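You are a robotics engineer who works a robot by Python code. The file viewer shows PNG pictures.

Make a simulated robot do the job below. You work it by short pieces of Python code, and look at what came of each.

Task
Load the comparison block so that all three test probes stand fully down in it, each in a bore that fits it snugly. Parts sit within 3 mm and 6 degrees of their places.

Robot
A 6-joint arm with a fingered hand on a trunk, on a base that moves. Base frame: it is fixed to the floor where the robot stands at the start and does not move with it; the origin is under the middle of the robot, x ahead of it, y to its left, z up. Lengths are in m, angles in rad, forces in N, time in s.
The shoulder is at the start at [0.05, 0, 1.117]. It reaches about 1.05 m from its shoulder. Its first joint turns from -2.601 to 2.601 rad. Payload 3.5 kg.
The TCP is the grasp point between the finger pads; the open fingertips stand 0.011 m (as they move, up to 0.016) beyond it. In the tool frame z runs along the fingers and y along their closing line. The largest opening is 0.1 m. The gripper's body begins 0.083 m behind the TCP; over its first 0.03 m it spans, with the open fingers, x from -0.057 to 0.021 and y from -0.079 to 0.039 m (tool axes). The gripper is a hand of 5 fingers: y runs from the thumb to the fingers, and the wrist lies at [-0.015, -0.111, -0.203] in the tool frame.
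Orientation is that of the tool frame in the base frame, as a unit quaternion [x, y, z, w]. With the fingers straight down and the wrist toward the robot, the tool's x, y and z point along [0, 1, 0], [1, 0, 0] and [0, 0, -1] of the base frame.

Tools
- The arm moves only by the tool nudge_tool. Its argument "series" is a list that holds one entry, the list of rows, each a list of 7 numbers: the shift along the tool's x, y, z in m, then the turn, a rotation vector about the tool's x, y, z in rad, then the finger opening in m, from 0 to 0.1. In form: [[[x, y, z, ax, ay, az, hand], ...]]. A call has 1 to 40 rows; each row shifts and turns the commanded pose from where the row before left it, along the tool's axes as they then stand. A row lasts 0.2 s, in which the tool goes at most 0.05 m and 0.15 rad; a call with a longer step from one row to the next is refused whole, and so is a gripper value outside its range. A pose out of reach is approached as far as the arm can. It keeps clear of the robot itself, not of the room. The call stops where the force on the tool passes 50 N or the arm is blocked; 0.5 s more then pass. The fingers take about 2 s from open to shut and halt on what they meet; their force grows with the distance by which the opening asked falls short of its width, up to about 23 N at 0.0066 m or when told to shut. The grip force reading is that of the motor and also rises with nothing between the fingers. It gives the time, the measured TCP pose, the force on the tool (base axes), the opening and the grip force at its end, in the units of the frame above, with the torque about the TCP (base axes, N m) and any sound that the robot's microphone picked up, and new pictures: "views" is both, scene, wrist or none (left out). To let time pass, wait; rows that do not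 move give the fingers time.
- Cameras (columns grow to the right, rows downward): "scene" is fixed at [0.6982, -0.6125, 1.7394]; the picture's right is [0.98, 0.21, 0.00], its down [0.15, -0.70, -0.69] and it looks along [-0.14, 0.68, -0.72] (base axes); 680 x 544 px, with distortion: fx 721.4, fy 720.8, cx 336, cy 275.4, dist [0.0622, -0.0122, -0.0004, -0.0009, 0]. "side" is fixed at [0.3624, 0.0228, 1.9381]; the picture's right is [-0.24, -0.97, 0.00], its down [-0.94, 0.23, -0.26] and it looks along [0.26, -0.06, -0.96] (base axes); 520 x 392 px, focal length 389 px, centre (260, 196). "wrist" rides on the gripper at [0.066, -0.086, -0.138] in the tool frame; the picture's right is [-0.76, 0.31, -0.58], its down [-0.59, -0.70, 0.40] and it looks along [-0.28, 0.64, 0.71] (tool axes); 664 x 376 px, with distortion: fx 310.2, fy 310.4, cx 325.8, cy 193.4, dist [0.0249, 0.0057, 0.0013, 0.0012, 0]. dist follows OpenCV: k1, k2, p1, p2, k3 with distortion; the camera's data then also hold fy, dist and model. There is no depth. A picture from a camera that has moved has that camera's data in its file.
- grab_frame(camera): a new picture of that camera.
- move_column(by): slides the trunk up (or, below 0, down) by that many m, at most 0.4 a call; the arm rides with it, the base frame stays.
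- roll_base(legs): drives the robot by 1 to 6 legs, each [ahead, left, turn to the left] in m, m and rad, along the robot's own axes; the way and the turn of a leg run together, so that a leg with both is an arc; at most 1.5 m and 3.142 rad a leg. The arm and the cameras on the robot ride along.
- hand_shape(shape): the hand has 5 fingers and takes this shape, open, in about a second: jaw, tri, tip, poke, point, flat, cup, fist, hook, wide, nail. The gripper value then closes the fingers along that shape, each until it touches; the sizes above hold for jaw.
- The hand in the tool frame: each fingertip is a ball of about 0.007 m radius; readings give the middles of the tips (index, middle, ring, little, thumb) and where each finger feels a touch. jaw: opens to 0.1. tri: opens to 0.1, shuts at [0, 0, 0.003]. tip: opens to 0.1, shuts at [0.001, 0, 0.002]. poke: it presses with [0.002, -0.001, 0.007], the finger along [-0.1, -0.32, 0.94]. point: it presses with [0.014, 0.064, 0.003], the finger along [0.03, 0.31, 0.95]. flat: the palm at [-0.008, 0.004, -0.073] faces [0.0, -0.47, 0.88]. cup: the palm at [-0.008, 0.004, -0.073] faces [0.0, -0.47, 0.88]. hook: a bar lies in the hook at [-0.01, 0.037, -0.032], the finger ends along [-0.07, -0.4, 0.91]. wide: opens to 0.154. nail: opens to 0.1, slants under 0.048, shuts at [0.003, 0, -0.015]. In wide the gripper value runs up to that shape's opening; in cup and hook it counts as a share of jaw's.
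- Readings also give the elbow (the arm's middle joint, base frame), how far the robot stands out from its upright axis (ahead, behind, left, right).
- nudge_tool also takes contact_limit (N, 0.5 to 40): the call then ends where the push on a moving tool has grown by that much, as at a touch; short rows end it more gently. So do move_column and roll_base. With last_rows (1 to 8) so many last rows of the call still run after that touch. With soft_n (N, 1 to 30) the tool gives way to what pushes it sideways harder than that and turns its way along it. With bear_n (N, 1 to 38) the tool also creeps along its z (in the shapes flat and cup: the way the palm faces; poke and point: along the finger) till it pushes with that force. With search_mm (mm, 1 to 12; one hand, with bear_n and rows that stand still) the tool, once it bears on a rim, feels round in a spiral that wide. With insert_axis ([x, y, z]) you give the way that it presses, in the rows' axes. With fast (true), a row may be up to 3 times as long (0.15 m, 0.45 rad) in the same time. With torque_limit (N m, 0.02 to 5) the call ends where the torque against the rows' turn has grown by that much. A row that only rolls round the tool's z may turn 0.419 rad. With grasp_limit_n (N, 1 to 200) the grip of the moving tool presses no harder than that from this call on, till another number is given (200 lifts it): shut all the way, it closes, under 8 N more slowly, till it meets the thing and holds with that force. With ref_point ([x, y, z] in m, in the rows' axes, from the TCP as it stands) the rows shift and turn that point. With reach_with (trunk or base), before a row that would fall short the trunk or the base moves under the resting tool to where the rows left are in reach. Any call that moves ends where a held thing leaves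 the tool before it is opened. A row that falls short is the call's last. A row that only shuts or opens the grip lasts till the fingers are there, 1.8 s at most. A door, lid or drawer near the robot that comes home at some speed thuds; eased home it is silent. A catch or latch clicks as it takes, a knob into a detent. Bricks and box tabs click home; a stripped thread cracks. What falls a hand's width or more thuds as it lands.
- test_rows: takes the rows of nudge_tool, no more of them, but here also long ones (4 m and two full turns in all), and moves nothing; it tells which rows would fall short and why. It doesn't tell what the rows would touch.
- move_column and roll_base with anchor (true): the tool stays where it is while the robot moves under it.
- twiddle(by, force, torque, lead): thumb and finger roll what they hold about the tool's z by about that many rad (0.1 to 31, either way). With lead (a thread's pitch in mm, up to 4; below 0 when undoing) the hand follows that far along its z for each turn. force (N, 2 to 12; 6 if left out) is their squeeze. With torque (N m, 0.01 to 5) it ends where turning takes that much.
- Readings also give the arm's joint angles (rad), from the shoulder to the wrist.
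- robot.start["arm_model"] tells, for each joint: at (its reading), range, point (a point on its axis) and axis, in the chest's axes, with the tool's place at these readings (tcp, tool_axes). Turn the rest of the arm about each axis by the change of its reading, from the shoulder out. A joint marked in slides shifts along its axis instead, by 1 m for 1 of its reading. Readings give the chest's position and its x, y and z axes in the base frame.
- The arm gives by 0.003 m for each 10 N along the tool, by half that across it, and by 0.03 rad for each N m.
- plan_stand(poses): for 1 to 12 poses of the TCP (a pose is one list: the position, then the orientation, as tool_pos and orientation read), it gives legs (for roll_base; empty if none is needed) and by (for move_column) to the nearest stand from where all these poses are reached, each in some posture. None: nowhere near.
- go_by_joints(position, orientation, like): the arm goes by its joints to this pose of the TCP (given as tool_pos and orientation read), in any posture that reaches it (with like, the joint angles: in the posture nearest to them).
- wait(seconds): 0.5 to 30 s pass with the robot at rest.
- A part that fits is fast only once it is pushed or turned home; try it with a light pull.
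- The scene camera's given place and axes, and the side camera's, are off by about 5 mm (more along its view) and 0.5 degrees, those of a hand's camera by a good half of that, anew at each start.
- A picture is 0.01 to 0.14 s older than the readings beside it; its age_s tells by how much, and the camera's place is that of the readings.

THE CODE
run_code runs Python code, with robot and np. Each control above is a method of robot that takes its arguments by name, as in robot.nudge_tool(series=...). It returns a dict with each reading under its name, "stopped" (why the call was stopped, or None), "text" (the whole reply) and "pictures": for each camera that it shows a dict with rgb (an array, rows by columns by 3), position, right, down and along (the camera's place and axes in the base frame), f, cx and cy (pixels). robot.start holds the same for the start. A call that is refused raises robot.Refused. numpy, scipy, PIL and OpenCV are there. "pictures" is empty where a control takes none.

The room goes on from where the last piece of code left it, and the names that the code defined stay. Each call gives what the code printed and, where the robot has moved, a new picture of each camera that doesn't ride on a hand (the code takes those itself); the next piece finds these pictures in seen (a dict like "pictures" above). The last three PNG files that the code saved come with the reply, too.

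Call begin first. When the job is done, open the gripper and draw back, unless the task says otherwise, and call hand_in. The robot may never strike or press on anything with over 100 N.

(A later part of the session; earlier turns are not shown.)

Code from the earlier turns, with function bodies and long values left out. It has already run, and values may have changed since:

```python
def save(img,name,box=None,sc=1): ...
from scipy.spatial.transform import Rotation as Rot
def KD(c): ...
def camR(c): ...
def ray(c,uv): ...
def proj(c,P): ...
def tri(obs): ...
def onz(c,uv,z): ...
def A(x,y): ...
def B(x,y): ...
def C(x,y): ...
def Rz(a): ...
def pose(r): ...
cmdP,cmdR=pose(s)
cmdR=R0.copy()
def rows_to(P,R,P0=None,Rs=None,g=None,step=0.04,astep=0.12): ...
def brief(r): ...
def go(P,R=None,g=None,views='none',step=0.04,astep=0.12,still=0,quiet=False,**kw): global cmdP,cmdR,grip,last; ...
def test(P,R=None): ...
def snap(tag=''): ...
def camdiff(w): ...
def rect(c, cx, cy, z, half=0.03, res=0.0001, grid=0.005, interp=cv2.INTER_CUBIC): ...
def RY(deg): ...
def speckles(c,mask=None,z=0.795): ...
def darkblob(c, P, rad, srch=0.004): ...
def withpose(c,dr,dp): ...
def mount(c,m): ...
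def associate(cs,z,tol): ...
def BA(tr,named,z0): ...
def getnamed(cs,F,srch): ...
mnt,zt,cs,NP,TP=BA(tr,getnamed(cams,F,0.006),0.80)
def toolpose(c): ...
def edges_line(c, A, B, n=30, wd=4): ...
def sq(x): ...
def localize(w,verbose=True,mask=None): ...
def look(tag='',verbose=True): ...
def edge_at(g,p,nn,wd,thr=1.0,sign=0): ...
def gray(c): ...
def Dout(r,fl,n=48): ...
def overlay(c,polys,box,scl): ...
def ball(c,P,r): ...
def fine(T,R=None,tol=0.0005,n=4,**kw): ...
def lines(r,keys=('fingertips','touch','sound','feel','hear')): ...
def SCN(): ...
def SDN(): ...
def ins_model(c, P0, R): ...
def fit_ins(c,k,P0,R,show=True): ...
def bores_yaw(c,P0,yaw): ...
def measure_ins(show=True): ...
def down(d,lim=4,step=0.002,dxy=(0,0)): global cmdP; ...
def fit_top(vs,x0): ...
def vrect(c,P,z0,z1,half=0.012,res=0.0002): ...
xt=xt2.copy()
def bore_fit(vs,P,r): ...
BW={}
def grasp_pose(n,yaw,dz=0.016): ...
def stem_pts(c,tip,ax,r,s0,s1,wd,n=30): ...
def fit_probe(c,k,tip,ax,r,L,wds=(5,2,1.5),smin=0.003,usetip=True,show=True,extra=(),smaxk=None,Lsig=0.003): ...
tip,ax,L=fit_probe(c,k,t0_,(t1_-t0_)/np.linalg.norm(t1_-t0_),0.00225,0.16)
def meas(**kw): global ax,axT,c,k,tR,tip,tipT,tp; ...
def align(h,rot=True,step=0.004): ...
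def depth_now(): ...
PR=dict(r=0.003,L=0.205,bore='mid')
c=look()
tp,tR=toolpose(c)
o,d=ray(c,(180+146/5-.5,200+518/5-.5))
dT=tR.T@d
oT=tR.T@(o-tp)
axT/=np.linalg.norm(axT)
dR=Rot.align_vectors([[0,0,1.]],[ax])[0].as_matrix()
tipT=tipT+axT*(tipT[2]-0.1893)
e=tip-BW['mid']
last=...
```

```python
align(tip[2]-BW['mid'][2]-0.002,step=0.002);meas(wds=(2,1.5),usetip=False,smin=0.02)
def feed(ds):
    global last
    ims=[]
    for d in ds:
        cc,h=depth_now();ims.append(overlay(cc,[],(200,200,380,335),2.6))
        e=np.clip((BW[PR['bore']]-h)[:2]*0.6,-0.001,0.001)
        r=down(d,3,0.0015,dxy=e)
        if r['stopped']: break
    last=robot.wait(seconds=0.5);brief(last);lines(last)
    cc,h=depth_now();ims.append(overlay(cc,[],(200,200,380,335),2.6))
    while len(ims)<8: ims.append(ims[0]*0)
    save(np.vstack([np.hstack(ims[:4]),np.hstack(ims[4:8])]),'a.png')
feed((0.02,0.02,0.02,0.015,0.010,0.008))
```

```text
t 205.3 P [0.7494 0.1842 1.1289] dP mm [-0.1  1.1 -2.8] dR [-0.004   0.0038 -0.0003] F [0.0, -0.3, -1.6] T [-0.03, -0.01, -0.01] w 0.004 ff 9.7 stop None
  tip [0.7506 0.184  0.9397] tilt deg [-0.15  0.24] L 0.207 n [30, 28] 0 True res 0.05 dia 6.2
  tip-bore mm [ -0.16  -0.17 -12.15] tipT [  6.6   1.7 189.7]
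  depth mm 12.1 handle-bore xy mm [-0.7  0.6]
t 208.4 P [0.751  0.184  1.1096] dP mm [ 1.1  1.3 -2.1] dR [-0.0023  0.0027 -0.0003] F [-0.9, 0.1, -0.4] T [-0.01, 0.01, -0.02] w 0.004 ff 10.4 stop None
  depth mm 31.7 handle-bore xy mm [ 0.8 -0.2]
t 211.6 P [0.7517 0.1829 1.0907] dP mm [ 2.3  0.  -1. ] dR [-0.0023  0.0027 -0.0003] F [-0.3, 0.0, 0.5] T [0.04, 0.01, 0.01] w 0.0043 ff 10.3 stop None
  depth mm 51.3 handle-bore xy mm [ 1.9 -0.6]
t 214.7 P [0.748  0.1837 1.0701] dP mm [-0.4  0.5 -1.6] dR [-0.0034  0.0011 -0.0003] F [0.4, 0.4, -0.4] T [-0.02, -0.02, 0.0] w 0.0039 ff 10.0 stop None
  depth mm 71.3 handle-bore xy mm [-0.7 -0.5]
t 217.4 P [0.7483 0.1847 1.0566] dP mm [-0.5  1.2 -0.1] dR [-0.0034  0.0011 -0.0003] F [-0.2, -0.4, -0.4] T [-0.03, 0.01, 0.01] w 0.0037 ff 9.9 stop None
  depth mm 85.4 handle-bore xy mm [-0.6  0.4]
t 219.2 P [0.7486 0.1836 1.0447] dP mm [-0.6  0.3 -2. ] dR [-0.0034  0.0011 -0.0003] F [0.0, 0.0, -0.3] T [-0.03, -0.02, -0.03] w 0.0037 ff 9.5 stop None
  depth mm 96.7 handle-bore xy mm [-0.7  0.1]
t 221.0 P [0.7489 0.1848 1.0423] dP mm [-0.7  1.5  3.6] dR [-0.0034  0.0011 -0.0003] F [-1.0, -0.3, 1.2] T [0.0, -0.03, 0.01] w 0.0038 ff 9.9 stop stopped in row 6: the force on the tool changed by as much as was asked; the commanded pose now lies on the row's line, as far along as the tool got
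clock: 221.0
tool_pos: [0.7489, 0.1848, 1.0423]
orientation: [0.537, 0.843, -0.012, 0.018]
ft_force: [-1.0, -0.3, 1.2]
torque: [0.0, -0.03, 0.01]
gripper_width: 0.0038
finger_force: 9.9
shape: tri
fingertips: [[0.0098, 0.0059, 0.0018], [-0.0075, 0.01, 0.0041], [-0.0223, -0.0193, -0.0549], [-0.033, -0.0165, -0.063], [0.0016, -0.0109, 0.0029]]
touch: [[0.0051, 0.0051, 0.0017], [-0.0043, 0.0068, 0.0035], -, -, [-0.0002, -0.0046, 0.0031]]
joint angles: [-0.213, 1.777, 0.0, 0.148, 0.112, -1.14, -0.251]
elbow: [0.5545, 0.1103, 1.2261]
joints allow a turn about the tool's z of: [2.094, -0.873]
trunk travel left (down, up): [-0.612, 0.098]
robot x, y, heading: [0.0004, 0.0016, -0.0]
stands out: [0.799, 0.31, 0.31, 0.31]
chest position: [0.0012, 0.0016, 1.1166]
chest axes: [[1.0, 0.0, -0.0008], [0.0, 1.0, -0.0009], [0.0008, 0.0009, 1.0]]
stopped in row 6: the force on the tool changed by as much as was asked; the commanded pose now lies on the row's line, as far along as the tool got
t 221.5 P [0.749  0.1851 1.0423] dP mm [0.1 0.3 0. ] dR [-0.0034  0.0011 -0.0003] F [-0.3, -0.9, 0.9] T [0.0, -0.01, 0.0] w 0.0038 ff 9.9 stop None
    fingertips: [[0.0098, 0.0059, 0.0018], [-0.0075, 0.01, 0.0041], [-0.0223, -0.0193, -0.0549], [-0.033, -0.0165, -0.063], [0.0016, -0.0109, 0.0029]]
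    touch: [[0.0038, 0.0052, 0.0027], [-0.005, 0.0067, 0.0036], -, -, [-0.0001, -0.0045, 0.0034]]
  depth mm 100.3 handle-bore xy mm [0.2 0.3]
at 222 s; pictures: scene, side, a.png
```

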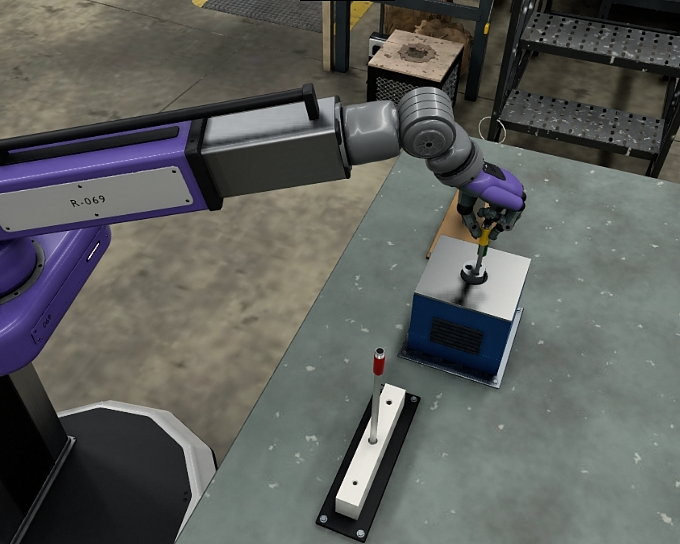

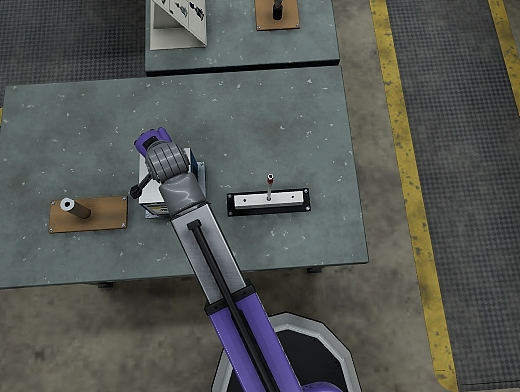

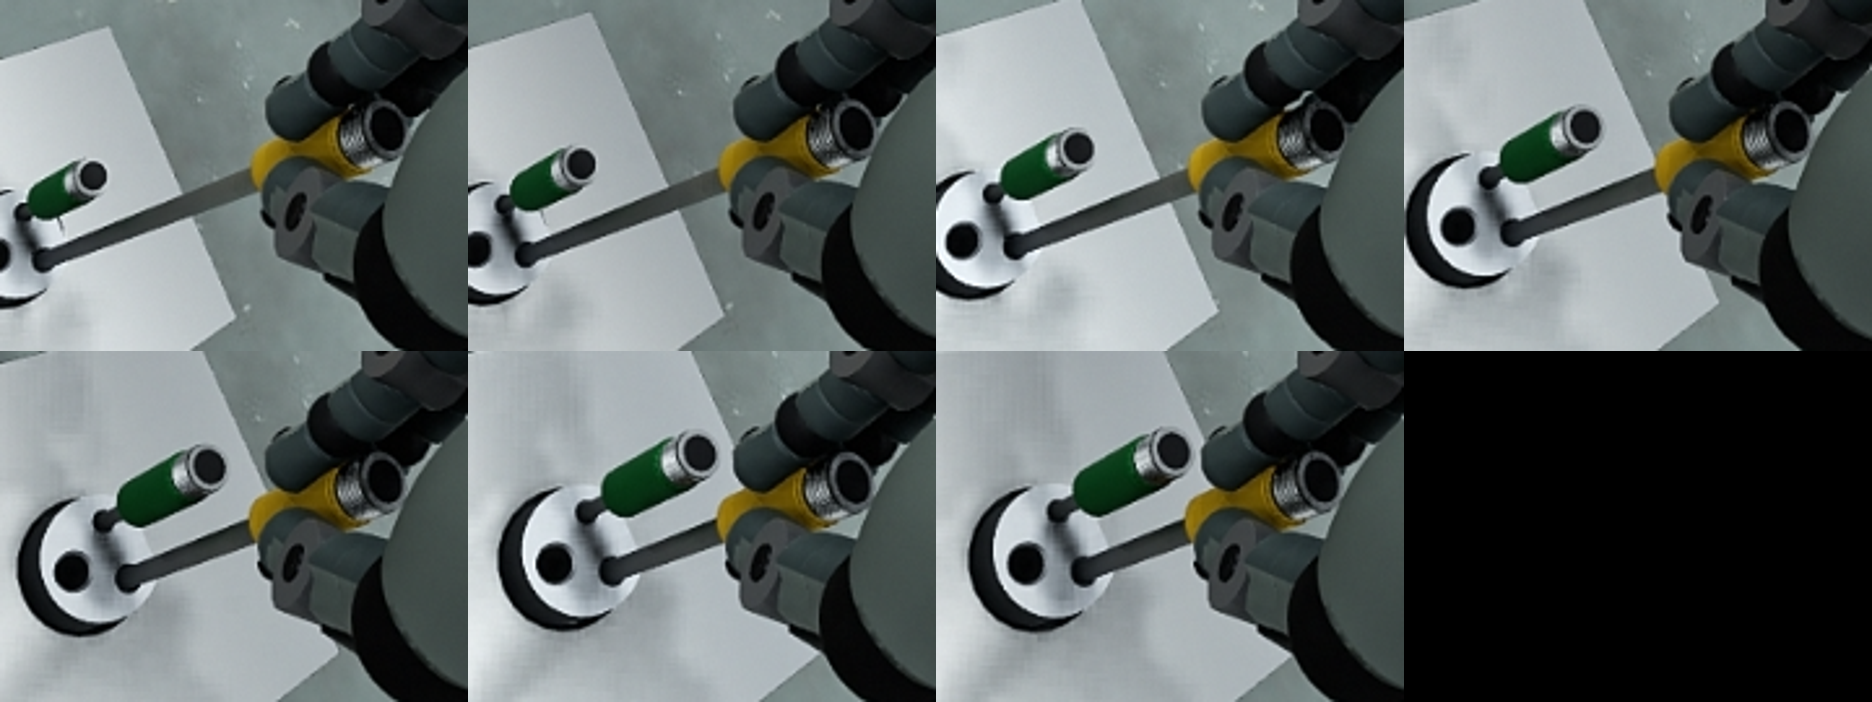

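```python
go(cmdP,g=0.035,still=5);lines(last,('touch','sound'))
go(cmdP+[0,0,0.05],step=0.008,contact_limit=3)
go([0.745,0.17,1.14],RY(20),still=2);c=look();k=SCN()
def tops(c,k,names):
    for nm,z in names:
        gt=[darkblob(v,[BW[nm][0],BW[nm][1],z],0.0045) for v in (c,k)]
        if all(gt): print(nm,'top',tri([(c,gt[0][0]),(k,gt[1][0])]))
        else: print(nm,gt)
tops(c,k,(('small',1.017),('mid',1.058)))
GC=np.array([0.0,0.0015,0])
P,R=grasp_pose('red',20)
go([P[0],P[1],1.13],R)
go([P[0],P[1],1.08],R,step=0.01,still=2);c=look()
print(darkblob(c,NP['red'],0.0045),NP['red'])
e=toolpose(c)[0]-cmdP
go(P-e,R,step=0.004,contact_limit=2.5)
assert not last['stopped']
c=fine(P,n=3,tol=0.0006)
ims=[overlay(c,[],(200,190,400,340),3)]
go(cmdP,g=0.022,still=2)
go(cmdP,g=0.0,still=6,grasp_limit_n=11);lines(last)
last=robot.wait(seconds=1.5);brief(last);lines(last)
c=look();ims.append(overlay(c,[],(200,190,400,340),3))
save(np.hstack(ims),'a.png')
```

```text
t 224.1 P [0.749  0.1851 1.042 ] dP mm [ 0.1  0.3 -0.3] dR [-0.0023  0.0028  0.0008] F [0.1, -0.2, -0.9] T [-0.02, 0.01, 0.0] w 0.0338 ff 0.0 stop None
t 226.5 P [0.7507 0.1833 1.0903] dP mm [ 1.8 -1.5 -2. ] dR [-0.0034  0.0011 -0.0003] F [0.0, -0.4, 0.3] T [0.0, -0.01, -0.05] w 0.0338 ff 0.0 stop None
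t 227.3 P [0.7458 0.1689 1.1392] dP mm [ 0.8 -1.1 -0.8] dR [0.0034 0.0049 0.0019] F [-0.2, -0.3, -0.1] T [-0.04, 0.02, 0.01] w 0.0338 ff 0.0 stop None
 loc n 32 px 0.06 corr [ 0.8  0.5 -0.   0.5 -0.5  0.3] tool [0.7458 0.1689 1.139 ] tool-cmd mm [ 0.8 -1.1 -1. ] mrad [1.7 4.8 1.4]
small [(array([225.4352, 256.7174]), array([0.7534, 0.2031, 1.017 ]), np.float32(126.71643)), None]
mid top (array([0.7501, 0.1844, 1.0571]), [array([-0.2,  0.3]), array([ 0.2, -0.1])])
t 229.9 P [ 0.6368 -0.0721  1.1281] dP mm [-2.1 -0.4 -1.9] dR [0.0007 0.0044 0.0019] F [0.2, 0.6, 0.2] T [0.0, 0.02, 0.0] w 0.0338 ff 0.1 stop None
t 231.5 P [ 0.6394 -0.0736  1.0773] dP mm [ 0.5 -1.9 -2.7] dR [0.0034 0.0049 0.0019] F [-0.3, -0.3, 0.0] T [0.02, -0.04, -0.04] w 0.0338 ff 0.0 stop None
 loc n 19 px 0.14 corr [ 0.2  0.  -0.9 -0.7  0.4  0.2] tool [ 0.6391 -0.0731  1.077 ] tool-cmd mm [ 0.2 -1.4 -3. ] mrad [1.9 3.9 2.4]
(array([300.9521, 265.3598]), array([ 0.6407, -0.0714,  1.0485]), np.float32(69.4697)) [ 0.6403 -0.0712  1.0485]
t 234.4 P [ 0.6387 -0.0729  1.0337] dP mm [-0.  -2.5 -1.7] dR [0.0034 0.0049 0.0019] F [-0.3, -0.1, 0.8] T [0.0, 0.0, -0.03] w 0.0338 ff 0.0 stop None
  fine err mm [ 0.6 -0.  -0.8]
  fine err mm [ 0.   0.3 -0.5]
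t 236.4 P [ 0.6392 -0.0732  1.0332] dP mm [-0.1 -2.8 -1.4] dR [0.0007 0.0044 0.0019] F [-0.6, 0.0, 0.1] T [-0.06, -0.02, 0.01] w 0.0213 ff 0.0 stop None
t 238.9 P [ 0.6391 -0.0719  1.0325] dP mm [-0.2 -1.5 -2.1] dR [0.0007 0.0044 0.0019] F [1.4, -0.7, 0.1] T [0.02, 0.01, 0.02] w 0.0071 ff 7.9 stop None
    fingertips: [[0.0083, 0.0111, 0.0032], [-0.0091, 0.0095, 0.0043], [-0.0231, -0.0197, -0.0517], [-0.0318, -0.0179, -0.0614], [0.0021, -0.0106, 0.0023]]
    touch: [[0.004, 0.0069, 0.0025], [-0.0061, 0.0058, 0.004], -, -, [0.0007, -0.0053, 0.002]]
t 240.4 P [ 0.6391 -0.0719  1.0326] dP mm [-0.2 -1.5 -2. ] dR [0.0007 0.0044 0.0019] F [0.2, 0.5, 0.4] T [0.03, -0.01, -0.02] w 0.0066 ff 7.9 stop None
    fingertips: [[0.0083, 0.0111, 0.0032], [-0.0091, 0.0095, 0.0043], [-0.0231, -0.0198, -0.0548], [-0.0322, -0.0172, -0.063], [0.0001, -0.0101, 0.0038]]
    touch: [[0.0044, 0.0071, 0.0031], [-0.0062, 0.0069, 0.004], -, -, [-0.0004, -0.0048, 0.003]]
 loc n 19 px 0.13 corr [ 1.4 -0.6  0.9 -1.1  0.6 -0.3] tool [ 0.6389 -0.072   1.0328] tool-cmd mm [-0.4 -1.6 -1.8] mrad [1.3 4.4 2.3]
at 240 s; pictures: scene, side, a.png
```

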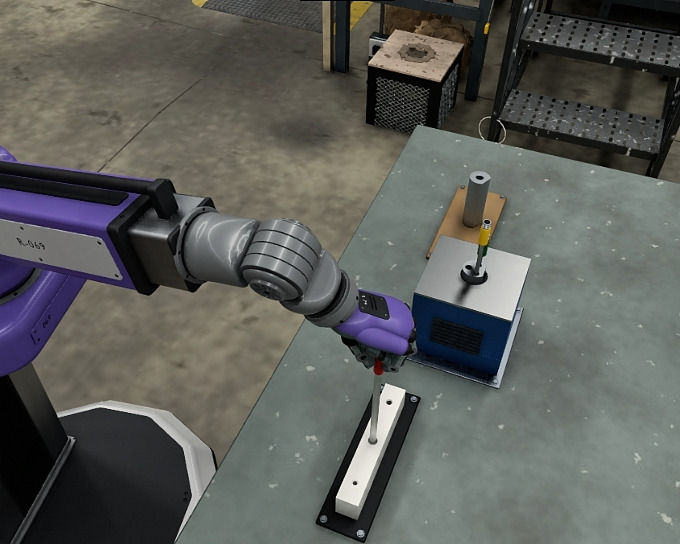

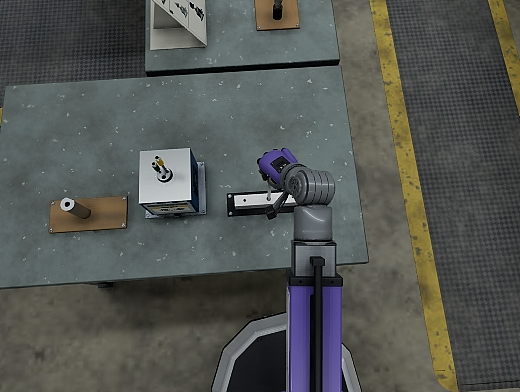

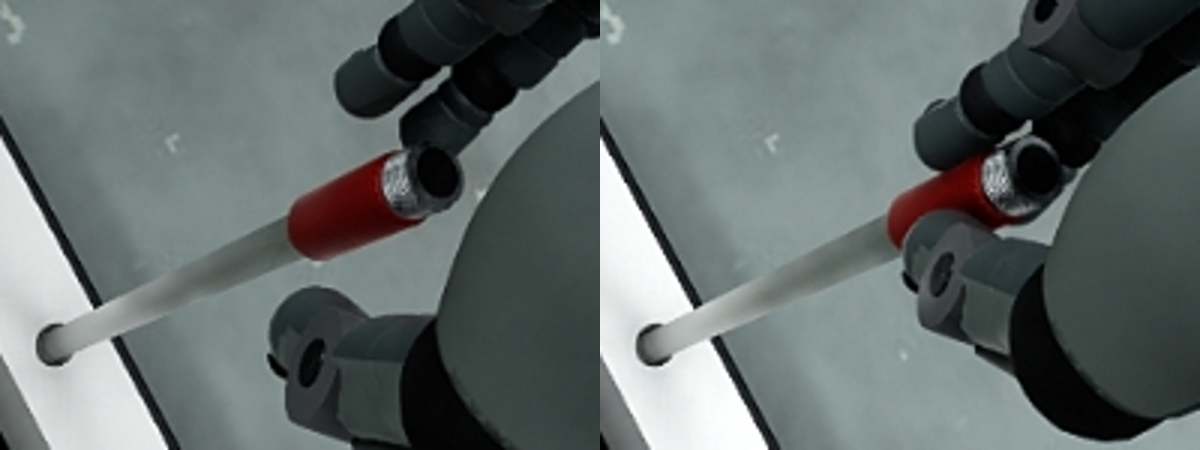

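```python
r=go(cmdP+[0,0,0.02],step=0.002,contact_limit=5);lines(last,('touch','sound'))
assert not r['stopped']
r=go(cmdP+[0,0,0.035],step=0.003,contact_limit=5);lines(last,('touch','sound'))
assert not r['stopped'] and last['finger_force']>5
go([cmdP[0]+0.01,cmdP[1]+0.01,1.215],step=0.012)
go([0.705,0.17,1.21],RY(20),step=0.012,still=4);lines(last,('touch','mean','fingertips'))
c=look();k=SCN()
save(np.hstack([overlay(c,[],(170,200,370,350),5),overlay(k,[],(410,120,530,300),750/180)[:750]]),'b.png')
```

```text
t 242.7 P [ 0.6393 -0.0706  1.0527] dP mm [-0.  -0.2 -1.9] dR [0.0023 0.0033 0.0019] F [-0.4, -0.3, -0.4] T [0.02, 0.0, 0.03] w 0.007 ff 10.9 stop None
    touch: [[0.0037, 0.0081, 0.0033], [-0.0057, 0.0069, 0.0036], -, -, [-0.0008, -0.004, 0.0026]]
t 245.6 P [ 0.6397 -0.0731  1.0888] dP mm [ 0.4 -2.7 -0.8] dR [0.0007 0.0044 0.0019] F [-0.8, 0.6, -1.1] T [-0.01, 0.02, -0.01] w 0.007 ff 10.6 stop None
    touch: [[0.0045, 0.0083, 0.0024], [-0.0058, 0.0075, 0.0037], -, -, [-0.0012, -0.0039, 0.0026]]
t 248.2 P [ 0.6511 -0.0619  1.2125] dP mm [ 1.8 -1.5 -2.5] dR [0.0007 0.0044 0.0019] F [0.2, -0.3, -0.8] T [-0.02, 0.0, 0.0] w 0.0093 ff 11.4 stop None
t 253.7 P [0.7055 0.1696 1.2056] dP mm [ 0.5 -0.4 -4.4] dR [0.0007 0.0044 0.0019] F [-1.1, -0.7, -0.4] T [0.01, -0.01, -0.03] w 0.0095 ff 11.1 stop None
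    mean force: [0.33, -0.17, -0.98]
    fingertips: [[0.0095, 0.0107, 0.0028], [-0.01, 0.0096, 0.0039], [-0.0231, -0.0198, -0.0548], [-0.0322, -0.0172, -0.063], [-0.0002, -0.0087, 0.0017]]
    touch: [[0.0035, 0.0072, 0.0027], [-0.0066, 0.0064, 0.0038], -, -, [-0.0013, -0.0039, 0.0012]]
 loc n 30 px 0.08 corr [ 0.2 -0.7  0.5  0.1 -0.1  0.2] tool [0.7055 0.1687 1.2066] tool-cmd mm [ 0.5 -1.3 -3.4] mrad [1.  5.2 2.5]
at 254 s; pictures: scene, side, b.png
```

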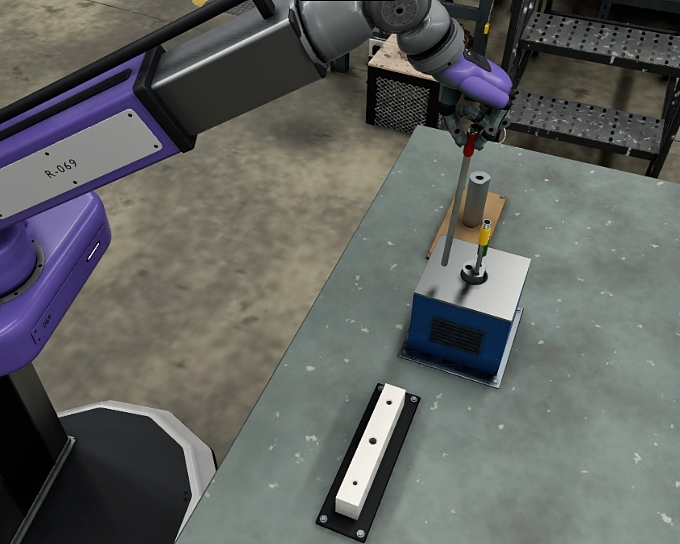

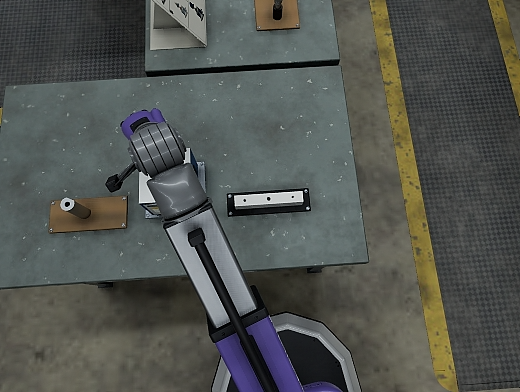

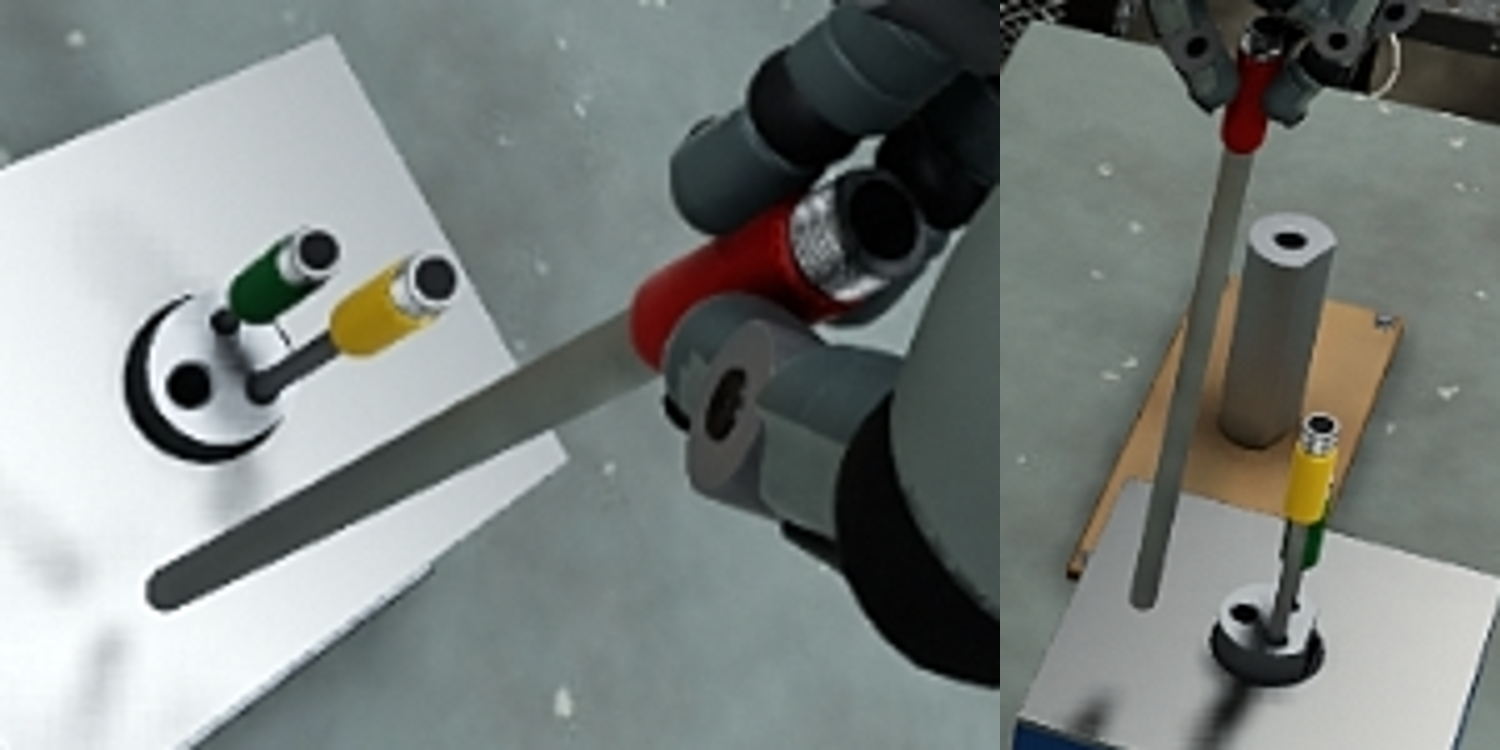

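```python
PR=dict(r=0.00475,L=0.246,bore='big')
tp,tR=toolpose(c)
t0_,e0=tri([(c,(170+166/5-.5,200+589/5-.5)),(k,(410+144/(750/180)-.5,120+598/(750/180)-.5))]);print(t0_,e0)
tipT=tR.T@(t0_-tp);axT=np.array([-0.0005,0.002,0])-tipT;axT/=np.linalg.norm(axT);print(tipT,axT)
meas()
b=darkblob(c,BW['big'],0.0057,0.002);print(BW['big'],b and b[1])
dR=Rot.align_vectors([[0,0,1.]],[ax])[0].as_matrix()
go(cmdP+(BW['big']+[-0.022,-0.002,0.02]-dR@(tip-tp)-tp),dR@cmdR,step=0.004,astep=0.01,still=3);meas()
b=darkblob(c,BW['big'],0.0057,0.002);print(BW['big'],b and b[1])
```

```text
[0.6995 0.1663 0.9795] [array([ 0.5, -0.6]), array([-0.5,  0.1])]
[-0.0007 -0.0054  0.2272] [ 0.001   0.0325 -0.9995]
  tip [0.6997 0.1657 0.9774] tilt deg [2.05 1.12] L 0.246 n [30, 29] 2 False res 0.04 dia 9.3
  tip-bore mm [-38.31 -30.08  25.53] tipT [ -1.4  -5.4 229.2]
[0.738  0.1958 0.9519] [0.7374 0.1962 0.9519]
t 255.8 P [0.7153 0.1925 1.2016] dP mm [ 2.2 -1.1 -2.9] dR [-0.002   0.0015  0.0052] F [0.4, 1.0, -1.7] T [0.01, 0.04, 0.0] w 0.0095 ff 10.4 stop None
  tip [0.7164 0.1939 0.9717] tilt deg [0.12 0.13] L 0.2476 n [30, 27] 2 True res 0.06 dia 9.47
  tip-bore mm [-21.56  -1.91  19.78] tipT [ -0.7  -6.3 229.4]
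[0.738  0.1958 0.9519] [0.7374 0.1968 0.9519]
at 256 s; pictures: scene, side, a.png
```

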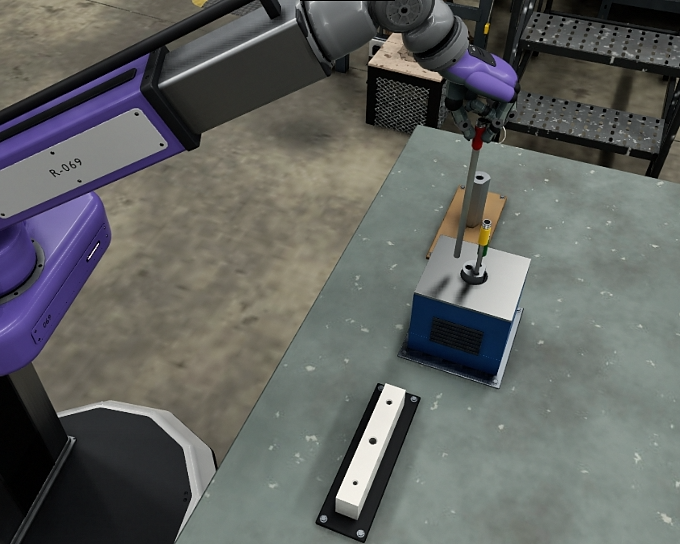

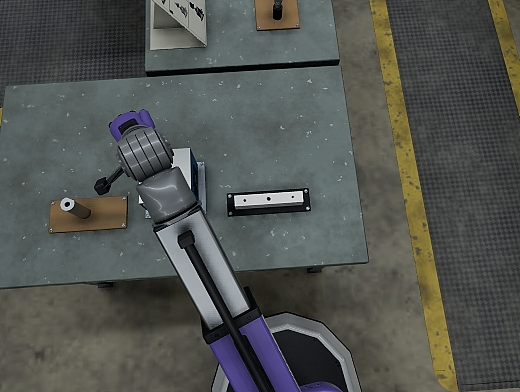

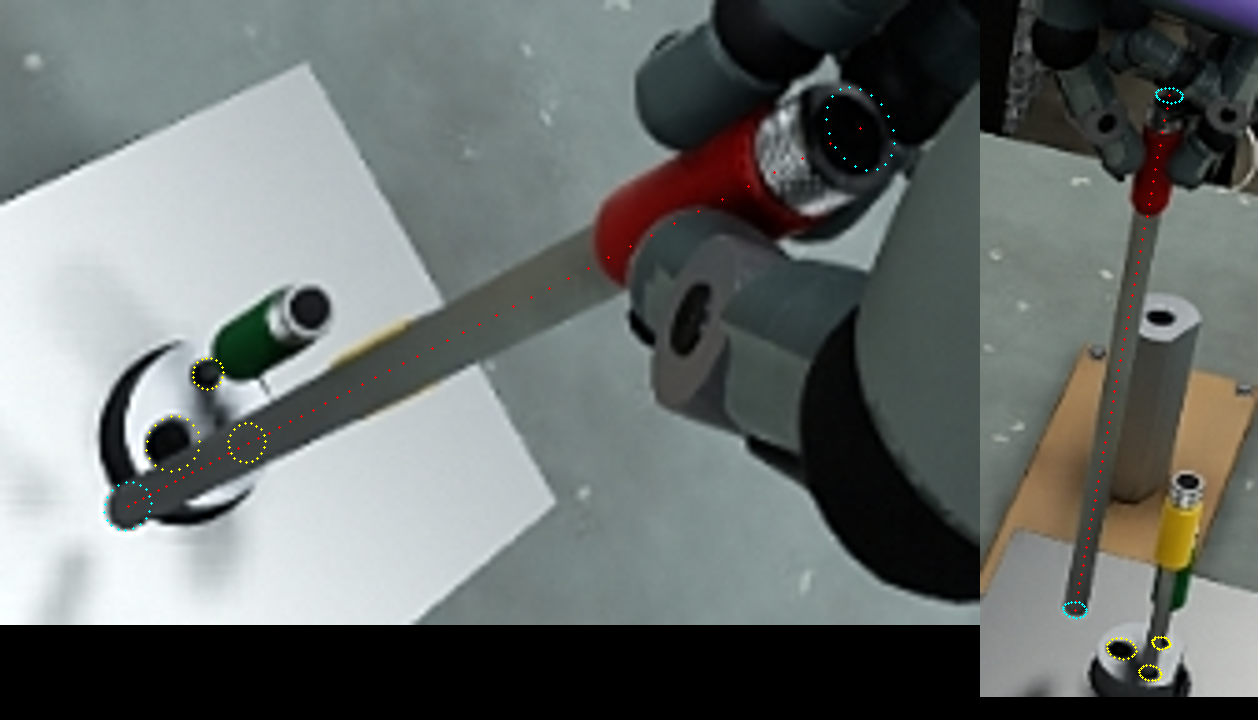

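```python
BW['big']=np.array([0.7377,0.196,0.9519]);PR['L']=0.2465
go(cmdP+(BW['big']+[-0.003,0,0.008]-tip),step=0.003,still=2);meas(usetip=False,smin=0.01,wds=(3,2,1.5))
for it in range(3):
    e=tip-BW['big']
    if it>0 and np.abs(e[:2]).max()<0.0006: break
    go(cmdP+[-0.85*e[0],-0.85*e[1],0.0035-e[2] if it==0 else 0],step=0.0015,still=2);meas(wds=(2,1.5),usetip=False,smin=0.01)
e=tip-BW['big']
if np.abs(e[:2]).max()<0.0012:
    r=down(0.013,2.5,0.0007)
    last=robot.wait(seconds=0.5);brief(last)
    meas(wds=(2,1.5),usetip=False,smin=0.022)
```

```text
t 257.9 P [0.7315 0.1934 1.1892] dP mm [ 0.2 -2.3 -3.6] dR [-0.002   0.0015  0.0052] F [0.6, -0.2, -1.1] T [0.01, 0.01, 0.01] w 0.0098 ff 10.8 stop None
  tip [0.7315 0.1962 0.96  ] tilt deg [0.8  0.14] L 0.2465 n [30, 24] 0 False res 0.07 dia 9.4
  tip-bore mm [-6.21  0.22  8.08] tipT [  0.2  -8.9 229.3]
t 259.4 P [0.7379 0.1931 1.1854] dP mm [ 1.3 -2.4 -2.8] dR [-0.002   0.0016  0.0035] F [0.5, -0.6, 0.0] T [0.01, -0.01, -0.02] w 0.0096 ff 11.2 stop None
  tip [0.7378 0.1948 0.9556] tilt deg [0.65 0.14] L 0.2465 n [30, 30] 0 False res 0.06 dia 9.42
  tip-bore mm [ 0.13 -1.24  3.67] tipT [ -0.1  -8.8 229.3]
t 260.1 P [0.7381 0.1947 1.1845] dP mm [ 1.6 -1.9 -3.7] dR [-0.002   0.0015  0.0052] F [-0.2, 0.0, -0.8] T [-0.01, 0.02, -0.01] w 0.0096 ff 10.9 stop None
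  tip [0.7378 0.1952 0.955 ] tilt deg [0.68 0.32] L 0.2465 n [30, 30] 0 False res 0.06 dia 9.42
  tip-bore mm [ 0.1  -0.83  3.07] tipT [ -0.7  -9.1 229.3]
t 260.9 P [0.7387 0.1973 1.1848] dP mm [ 2.3  0.  -3.4] dR [-0.002   0.0015  0.0052] F [-0.2, 0.4, -0.7] T [0.03, -0.02, 0.0] w 0.0096 ff 10.9 stop None
  tip [0.7383 0.1966 0.9552] tilt deg [0.65 0.32] L 0.2465 n [30, 30] 0 False res 0.09 dia 9.43
  tip-bore mm [0.58 0.65 3.3 ] tipT [ -0.4  -9.1 229.3]
t 265.0 P [0.7372 0.1953 1.1704] dP mm [ 0.8 -2.  -4.8] dR [-0.002   0.0016  0.0035] F [-0.3, 0.7, -0.5] T [-0.02, 0.01, 0.01] w 0.0094 ff 11.6 stop None
t 265.5 P [0.7373 0.1953 1.1705] dP mm [ 0.9 -2.  -4.7] dR [-0.002   0.0015  0.0052] F [0.0, 0.3, -1.7] T [0.02, 0.01, 0.01] w 0.0094 ff 10.9 stop None
  tip [0.7377 0.1958 0.9414] tilt deg [0.5  0.17] L 0.2465 n [30, 30] 0 False res 0.06 dia 9.44
  tip-bore mm [ -0.    -0.22 -10.5 ] tipT [ -0.8  -8.5 229.3]
at 266 s; pictures: scene, side, a.png
```

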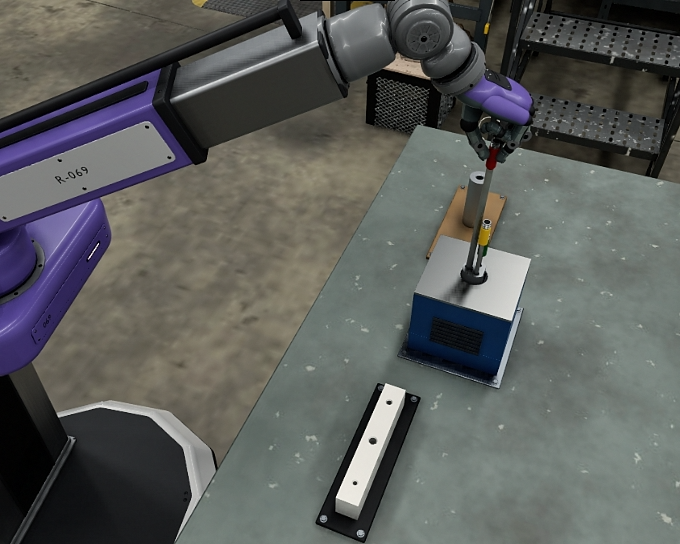

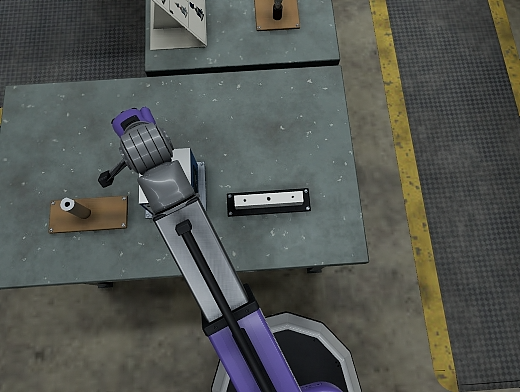

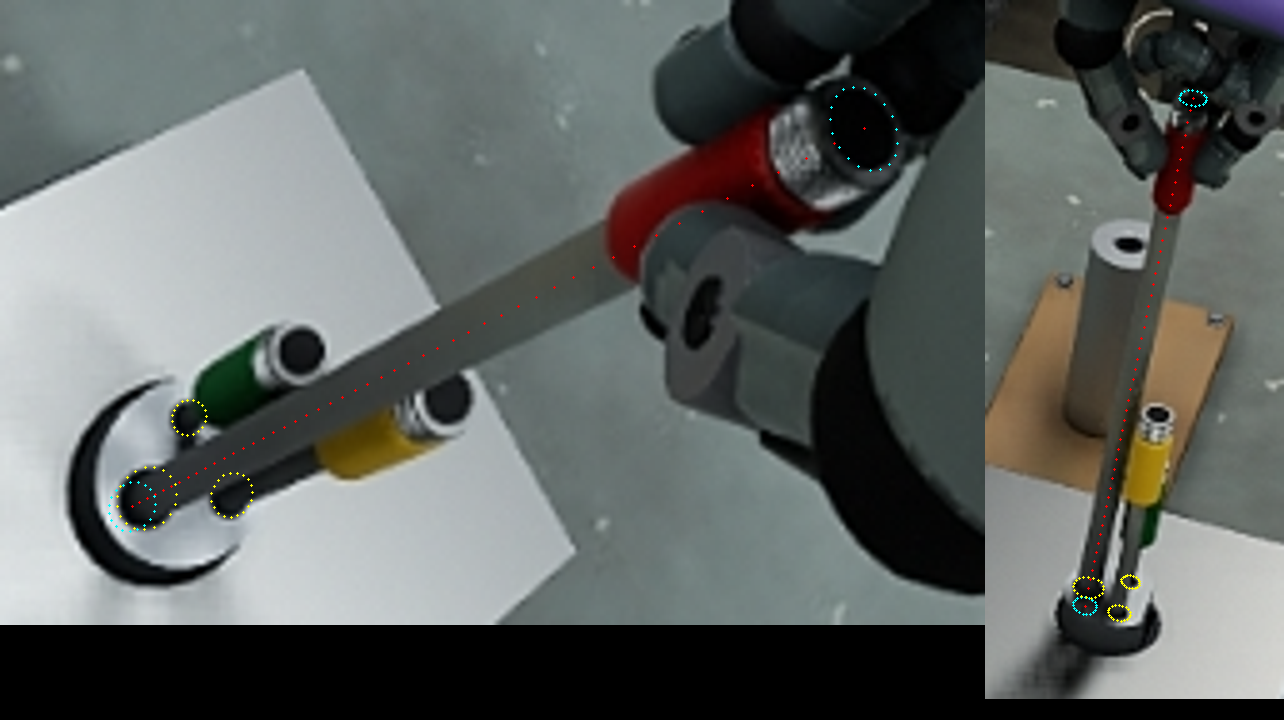

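```python
align(tip[2]-BW['big'][2]-0.002,step=0.002);meas(wds=(2,1.5),usetip=False,smin=0.024)
feed((0.02,0.02,0.02,0.015,0.010,0.008))
```

```text
t 266.6 P [0.7355 0.1953 1.1694] dP mm [ 1.1 -1.5 -3.8] dR [-0.0036  0.0019  0.0018] F [-0.7, 0.0, -0.7] T [-0.02, -0.01, -0.01] w 0.0089 ff 11.1 stop None
  tip [0.7377 0.196  0.9397] tilt deg [0.12 0.11] L 0.2465 n [30, 29] 0 False res 0.07 dia 9.45
  tip-bore mm [ -0.01  -0.   -12.18] tipT [ -1.   -8.3 229.3]
  depth mm 12.2 handle-bore xy mm [0.5 0.4]
t 269.7 P [0.7362 0.1966 1.1488] dP mm [ 2.1  0.  -4.4] dR [-0.0036  0.0019  0.0018] F [0.0, -0.8, -1.3] T [0.0, 0.02, -0.02] w 0.0084 ff 11.0 stop None
  depth mm 32.1 handle-bore xy mm [0.8 0.7]
t 272.8 P [0.7347 0.1958 1.1295] dP mm [ 1.  -0.4 -3.7] dR [-0.0036  0.0019  0.0018] F [-0.5, -0.3, -1.1] T [0.02, 0.03, 0.02] w 0.0084 ff 11.2 stop None
  depth mm 51.8 handle-bore xy mm [0.2 1.2]
t 276.0 P [0.7362 0.1948 1.112 ] dP mm [ 2.7 -0.6 -1.2] dR [-0.0036  0.0019  0.0018] F [-0.1, -0.2, -0.8] T [0.0, -0.02, 0.01] w 0.0087 ff 11.0 stop None
  depth mm 70.9 handle-bore xy mm [ 0.8 -0.6]
t 278.6 P [0.7343 0.193  1.0945] dP mm [ 1.2 -2.8 -3.7] dR [-0.0036  0.0019  0.0018] F [-0.3, 0.0, -0.8] T [0.02, -0.01, 0.04] w 0.0088 ff 10.1 stop None
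  depth mm 87.2 handle-bore xy mm [-0.8 -1.3]
t 280.5 P [0.7347 0.1958 1.0871] dP mm [ 1.2 -0.8 -1.1] dR [-0.0036  0.0019  0.0018] F [0.5, 0.2, -0.8] T [-0.01, -0.01, -0.02] w 0.0088 ff 11.1 stop None
  depth mm 95.4 handle-bore xy mm [-0.7  0.4]
t 282.1 P [0.734  0.1954 1.0815] dP mm [ 0.  -1.   1.3] dR [-0.0031 -0.0009  0.0034] F [0.3, -0.1, 0.6] T [-0.04, 0.01, 0.04] w 0.0089 ff 11.0 stop stopped in row 5: the force on the tool changed by as much as was asked; the commanded pose now lies on the row's line, as far along as the tool got
clock: 282.1
tool_pos: [0.734, 0.1954, 1.0815]
orientation: [0.572, 0.82, 0.021, 0.013]
ft_force: [0.3, -0.1, 0.6]
torque: [-0.04, 0.01, 0.04]
gripper_width: 0.0089
finger_force: 11.0
shape: tri
fingertips: [[0.008, 0.0111, 0.0024], [-0.009, 0.0105, 0.0032], [-0.0231, -0.0198, -0.0548], [-0.0322, -0.0172, -0.063], [0.0005, -0.0098, 0.0011]]
touch: [[0.003, 0.0078, 0.0028], [-0.0057, 0.0066, 0.0038], -, -, [-0.0013, -0.0041, 0.0023]]
joint angles: [-0.234, 1.84, 0.0, 0.134, 0.084, -1.152, -0.122]
elbow: [0.5328, 0.1167, 1.2538]
joints allow a turn about the tool's z of: [1.92, -0.873]
trunk travel left (down, up): [-0.612, 0.098]
robot x, y, heading: [0.0004, 0.0016, -0.0]
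stands out: [0.783, 0.31, 0.31, 0.31]
chest position: [0.0007, 0.0001, 1.1164]
chest axes: [[1.0, 0.0, -0.0008], [0.0, 1.0, -0.001], [0.0008, 0.001, 1.0]]
stopped in row 5: the force on the tool changed by as much as was asked; the commanded pose now lies on the row's line, as far along as the tool got
t 282.6 P [0.734  0.1954 1.0815] dP mm [0. 0. 0.] dR [-0.0036  0.0019  0.0035] F [-0.2, -0.4, 0.6] T [0.0, -0.03, 0.01] w 0.0089 ff 10.8 stop None
    fingertips: [[0.008, 0.0111, 0.0024], [-0.009, 0.0105, 0.0032], [-0.0231, -0.0198, -0.0548], [-0.0322, -0.0172, -0.063], [0.0005, -0.0098, 0.0011]]
    touch: [[0.004, 0.0085, 0.003], [-0.0063, 0.007, 0.0046], -, -, [-0.0008, -0.0036, 0.0019]]
  depth mm 99.8 handle-bore xy mm [-0.3 -0.1]
at 283 s; pictures: scene, side, a.png
```

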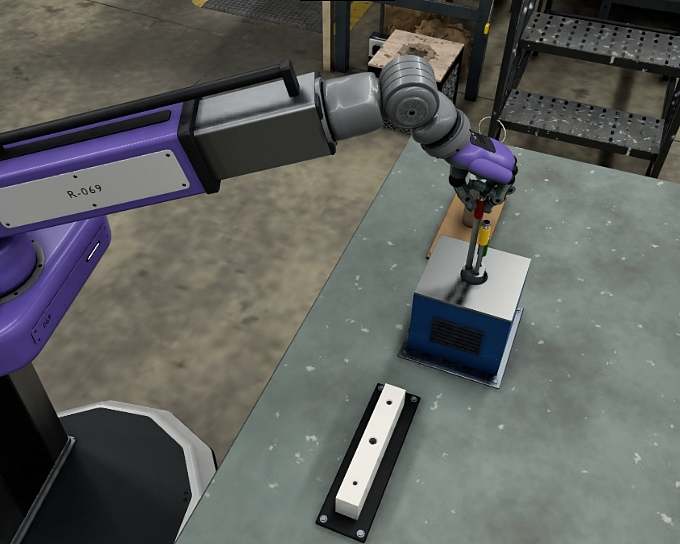

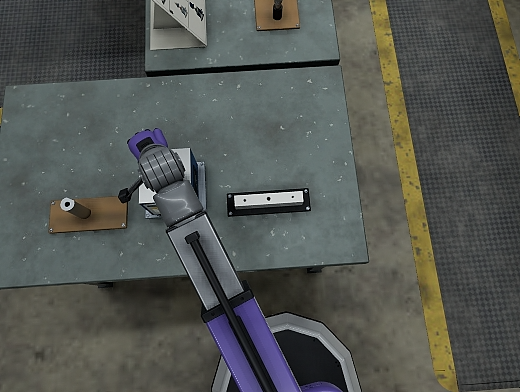

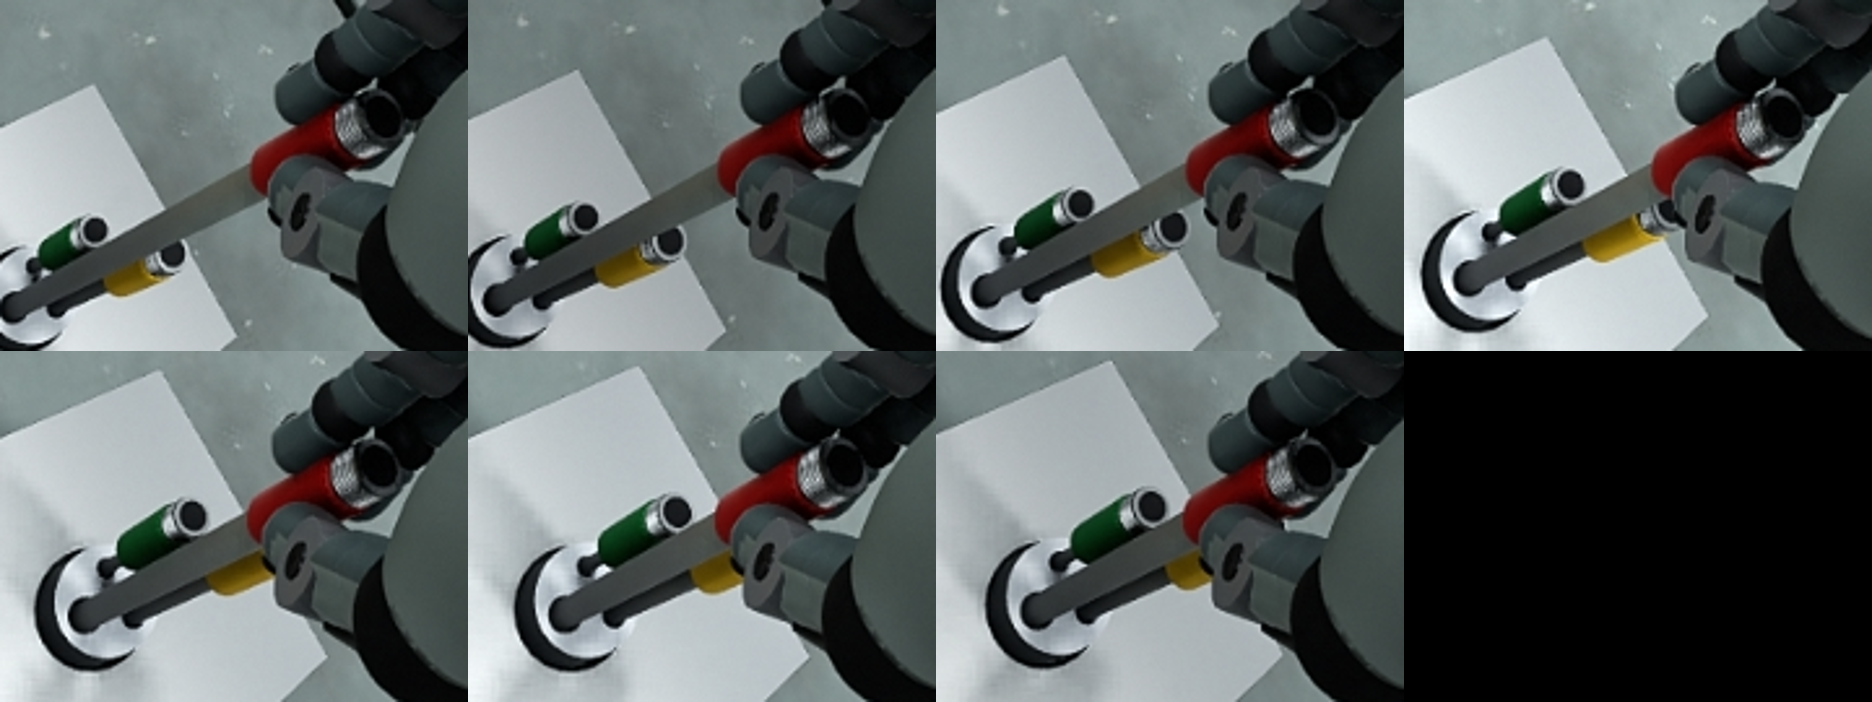

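```python
go(cmdP,g=0.035,still=5);lines(last,('touch','sound'))
go(cmdP+[0,0,0.05],step=0.008,contact_limit=3)
go([0.735,0.17,1.17],RY(10),g=0.1,still=6);Wf=[look()]
go([0.72,0.10,1.16],RY(40),still=2);Wf.append(look())
go([0.66,0.13,1.15],RY(0),still=2);Wf.append(look())
go([0.62,0.20,1.19],RY(0),still=2);Wf.append(look())
k=SCN()
for nm,z,z0 in (('small',1.017,NP['grn'][2]),('mid',1.057,NP['yel'][2]),('big',1.097,NP['red'][2])):
    ob=[(v,darkblob(v,[BW[nm][0],BW[nm][1],z],0.0045,0.003)) for v in Wf+[k]];ob=[(v,b[0]) for v,b in ob if b]
    Pq,e=tri(ob);print(nm,len(ob),Pq,'off bore mm',np.round((Pq-BW[nm])[:2]*1e3,1),'rise over rack pose',round((Pq[2]-z0)*1e3,1),np.abs(e).max())
xf=fit_top(Wf,xt)
print(darkblob(k,NP['ins1'],0.007),NP['ins1'])
save(np.hstack([overlay(Wf[1],[],(60,40,360,340),2.5),overlay(k,[],(410,160,540,310),5)]),'a.png')
```

```text
t 285.0 P [0.734  0.1955 1.0813] dP mm [ 0.   0.1 -0.2] dR [-0.0036  0.0019  0.0035] F [-0.2, 0.4, 0.2] T [0.0, -0.01, 0.0] w 0.0375 ff 0.2 stop None
t 287.5 P [0.7366 0.1941 1.1318] dP mm [ 2.6 -1.3  0.3] dR [-0.0036  0.0019  0.0035] F [0.4, -0.2, -0.7] T [0.01, 0.04, -0.02] w 0.0375 ff 0.0 stop None
t 289.1 P [0.7366 0.1672 1.1703] dP mm [ 1.6 -2.8  0.3] dR [-0.0026 -0.0031  0.0024] F [0.1, -0.4, 0.7] T [-0.01, -0.02, 0.01] w 0.0981 ff 0.1 stop None
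 loc n 32 px 0.08 corr [ 0.1 -0.3  2.1  0.5 -0.7  0.2] tool [0.7366 0.1677 1.1699] tool-cmd mm [ 1.6 -2.3 -0.1] mrad [-3.6 -0.8  2.6]
t 290.8 P [0.7205 0.0981 1.1588] dP mm [ 0.5 -1.9 -1.2] dR [ 0.0001 -0.0045 -0.001 ] F [0.2, 0.6, -0.2] T [0.03, 0.02, 0.01] w 0.0981 ff 0.0 stop None
 loc n 34 px 0.08 corr [ 1.   1.  -0.6 -0.7  0.3  0.2] tool [0.7214 0.0994 1.1586] tool-cmd mm [ 1.4 -0.6 -1.4] mrad [ 1.1 -2.3 -2.5]
t 292.7 P [0.661  0.1293 1.1488] dP mm [ 1.  -0.7 -1.2] dR [0.0014 0.0014 0.0014] F [0.5, -1.0, 0.4] T [-0.02, 0.01, 0.02] w 0.0981 ff 0.0 stop None
 loc n 30 px 0.07 corr [ 1.3  0.6 -1.2  0.4  0.4  0. ] tool [0.6612 0.1293 1.15  ] tool-cmd mm [ 1.2 -0.7  0. ] mrad [ 2.4 -0.4 -0. ]
t 293.9 P [0.6228 0.1984 1.1903] dP mm [ 2.8 -1.6  0.3] dR [-0.0014 -0.0014  0.0014] F [0.3, -0.1, -0.2] T [0.03, 0.02, -0.01] w 0.0981 ff 0.1 stop None
 loc n 38 px 0.06 corr [ 1.2 -0.   0.4  0.3 -0.2  0.2] tool [0.623 0.198 1.19 ] tool-cmd mm [ 3. -2.  0.] mrad [ 1.  -0.7  0. ]
small 3 [0.7529 0.2034 1.0183] off bore mm [-1.   0.7] rise over rack pose 50.0 0.1
mid 5 [0.7502 0.1846 1.0574] off bore mm [-0.6  0.4] rise over rack pose 49.0 0.3
big 5 [0.7382 0.1957 1.097 ] off bore mm [ 0.5 -0.3] rise over rack pose 48.5 0.3
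[ 0.7473  0.1945  0.952  -0.1792] -10.265965508829623 0.3101652812991928
[ 0.7473  0.1945  0.952  -0.1315] -7.531560287751146 0.11173554355110005
[ 0.7473  0.1945  0.9521 -0.1764] -10.10552122189861 0.11711180876803895
(array([479.28  , 177.3544]), array([0.738 , 0.4678, 0.9153]), np.float32(97.953926)) [0.7381 0.4701 0.9153]
at 294 s; pictures: scene, side, a.png
```

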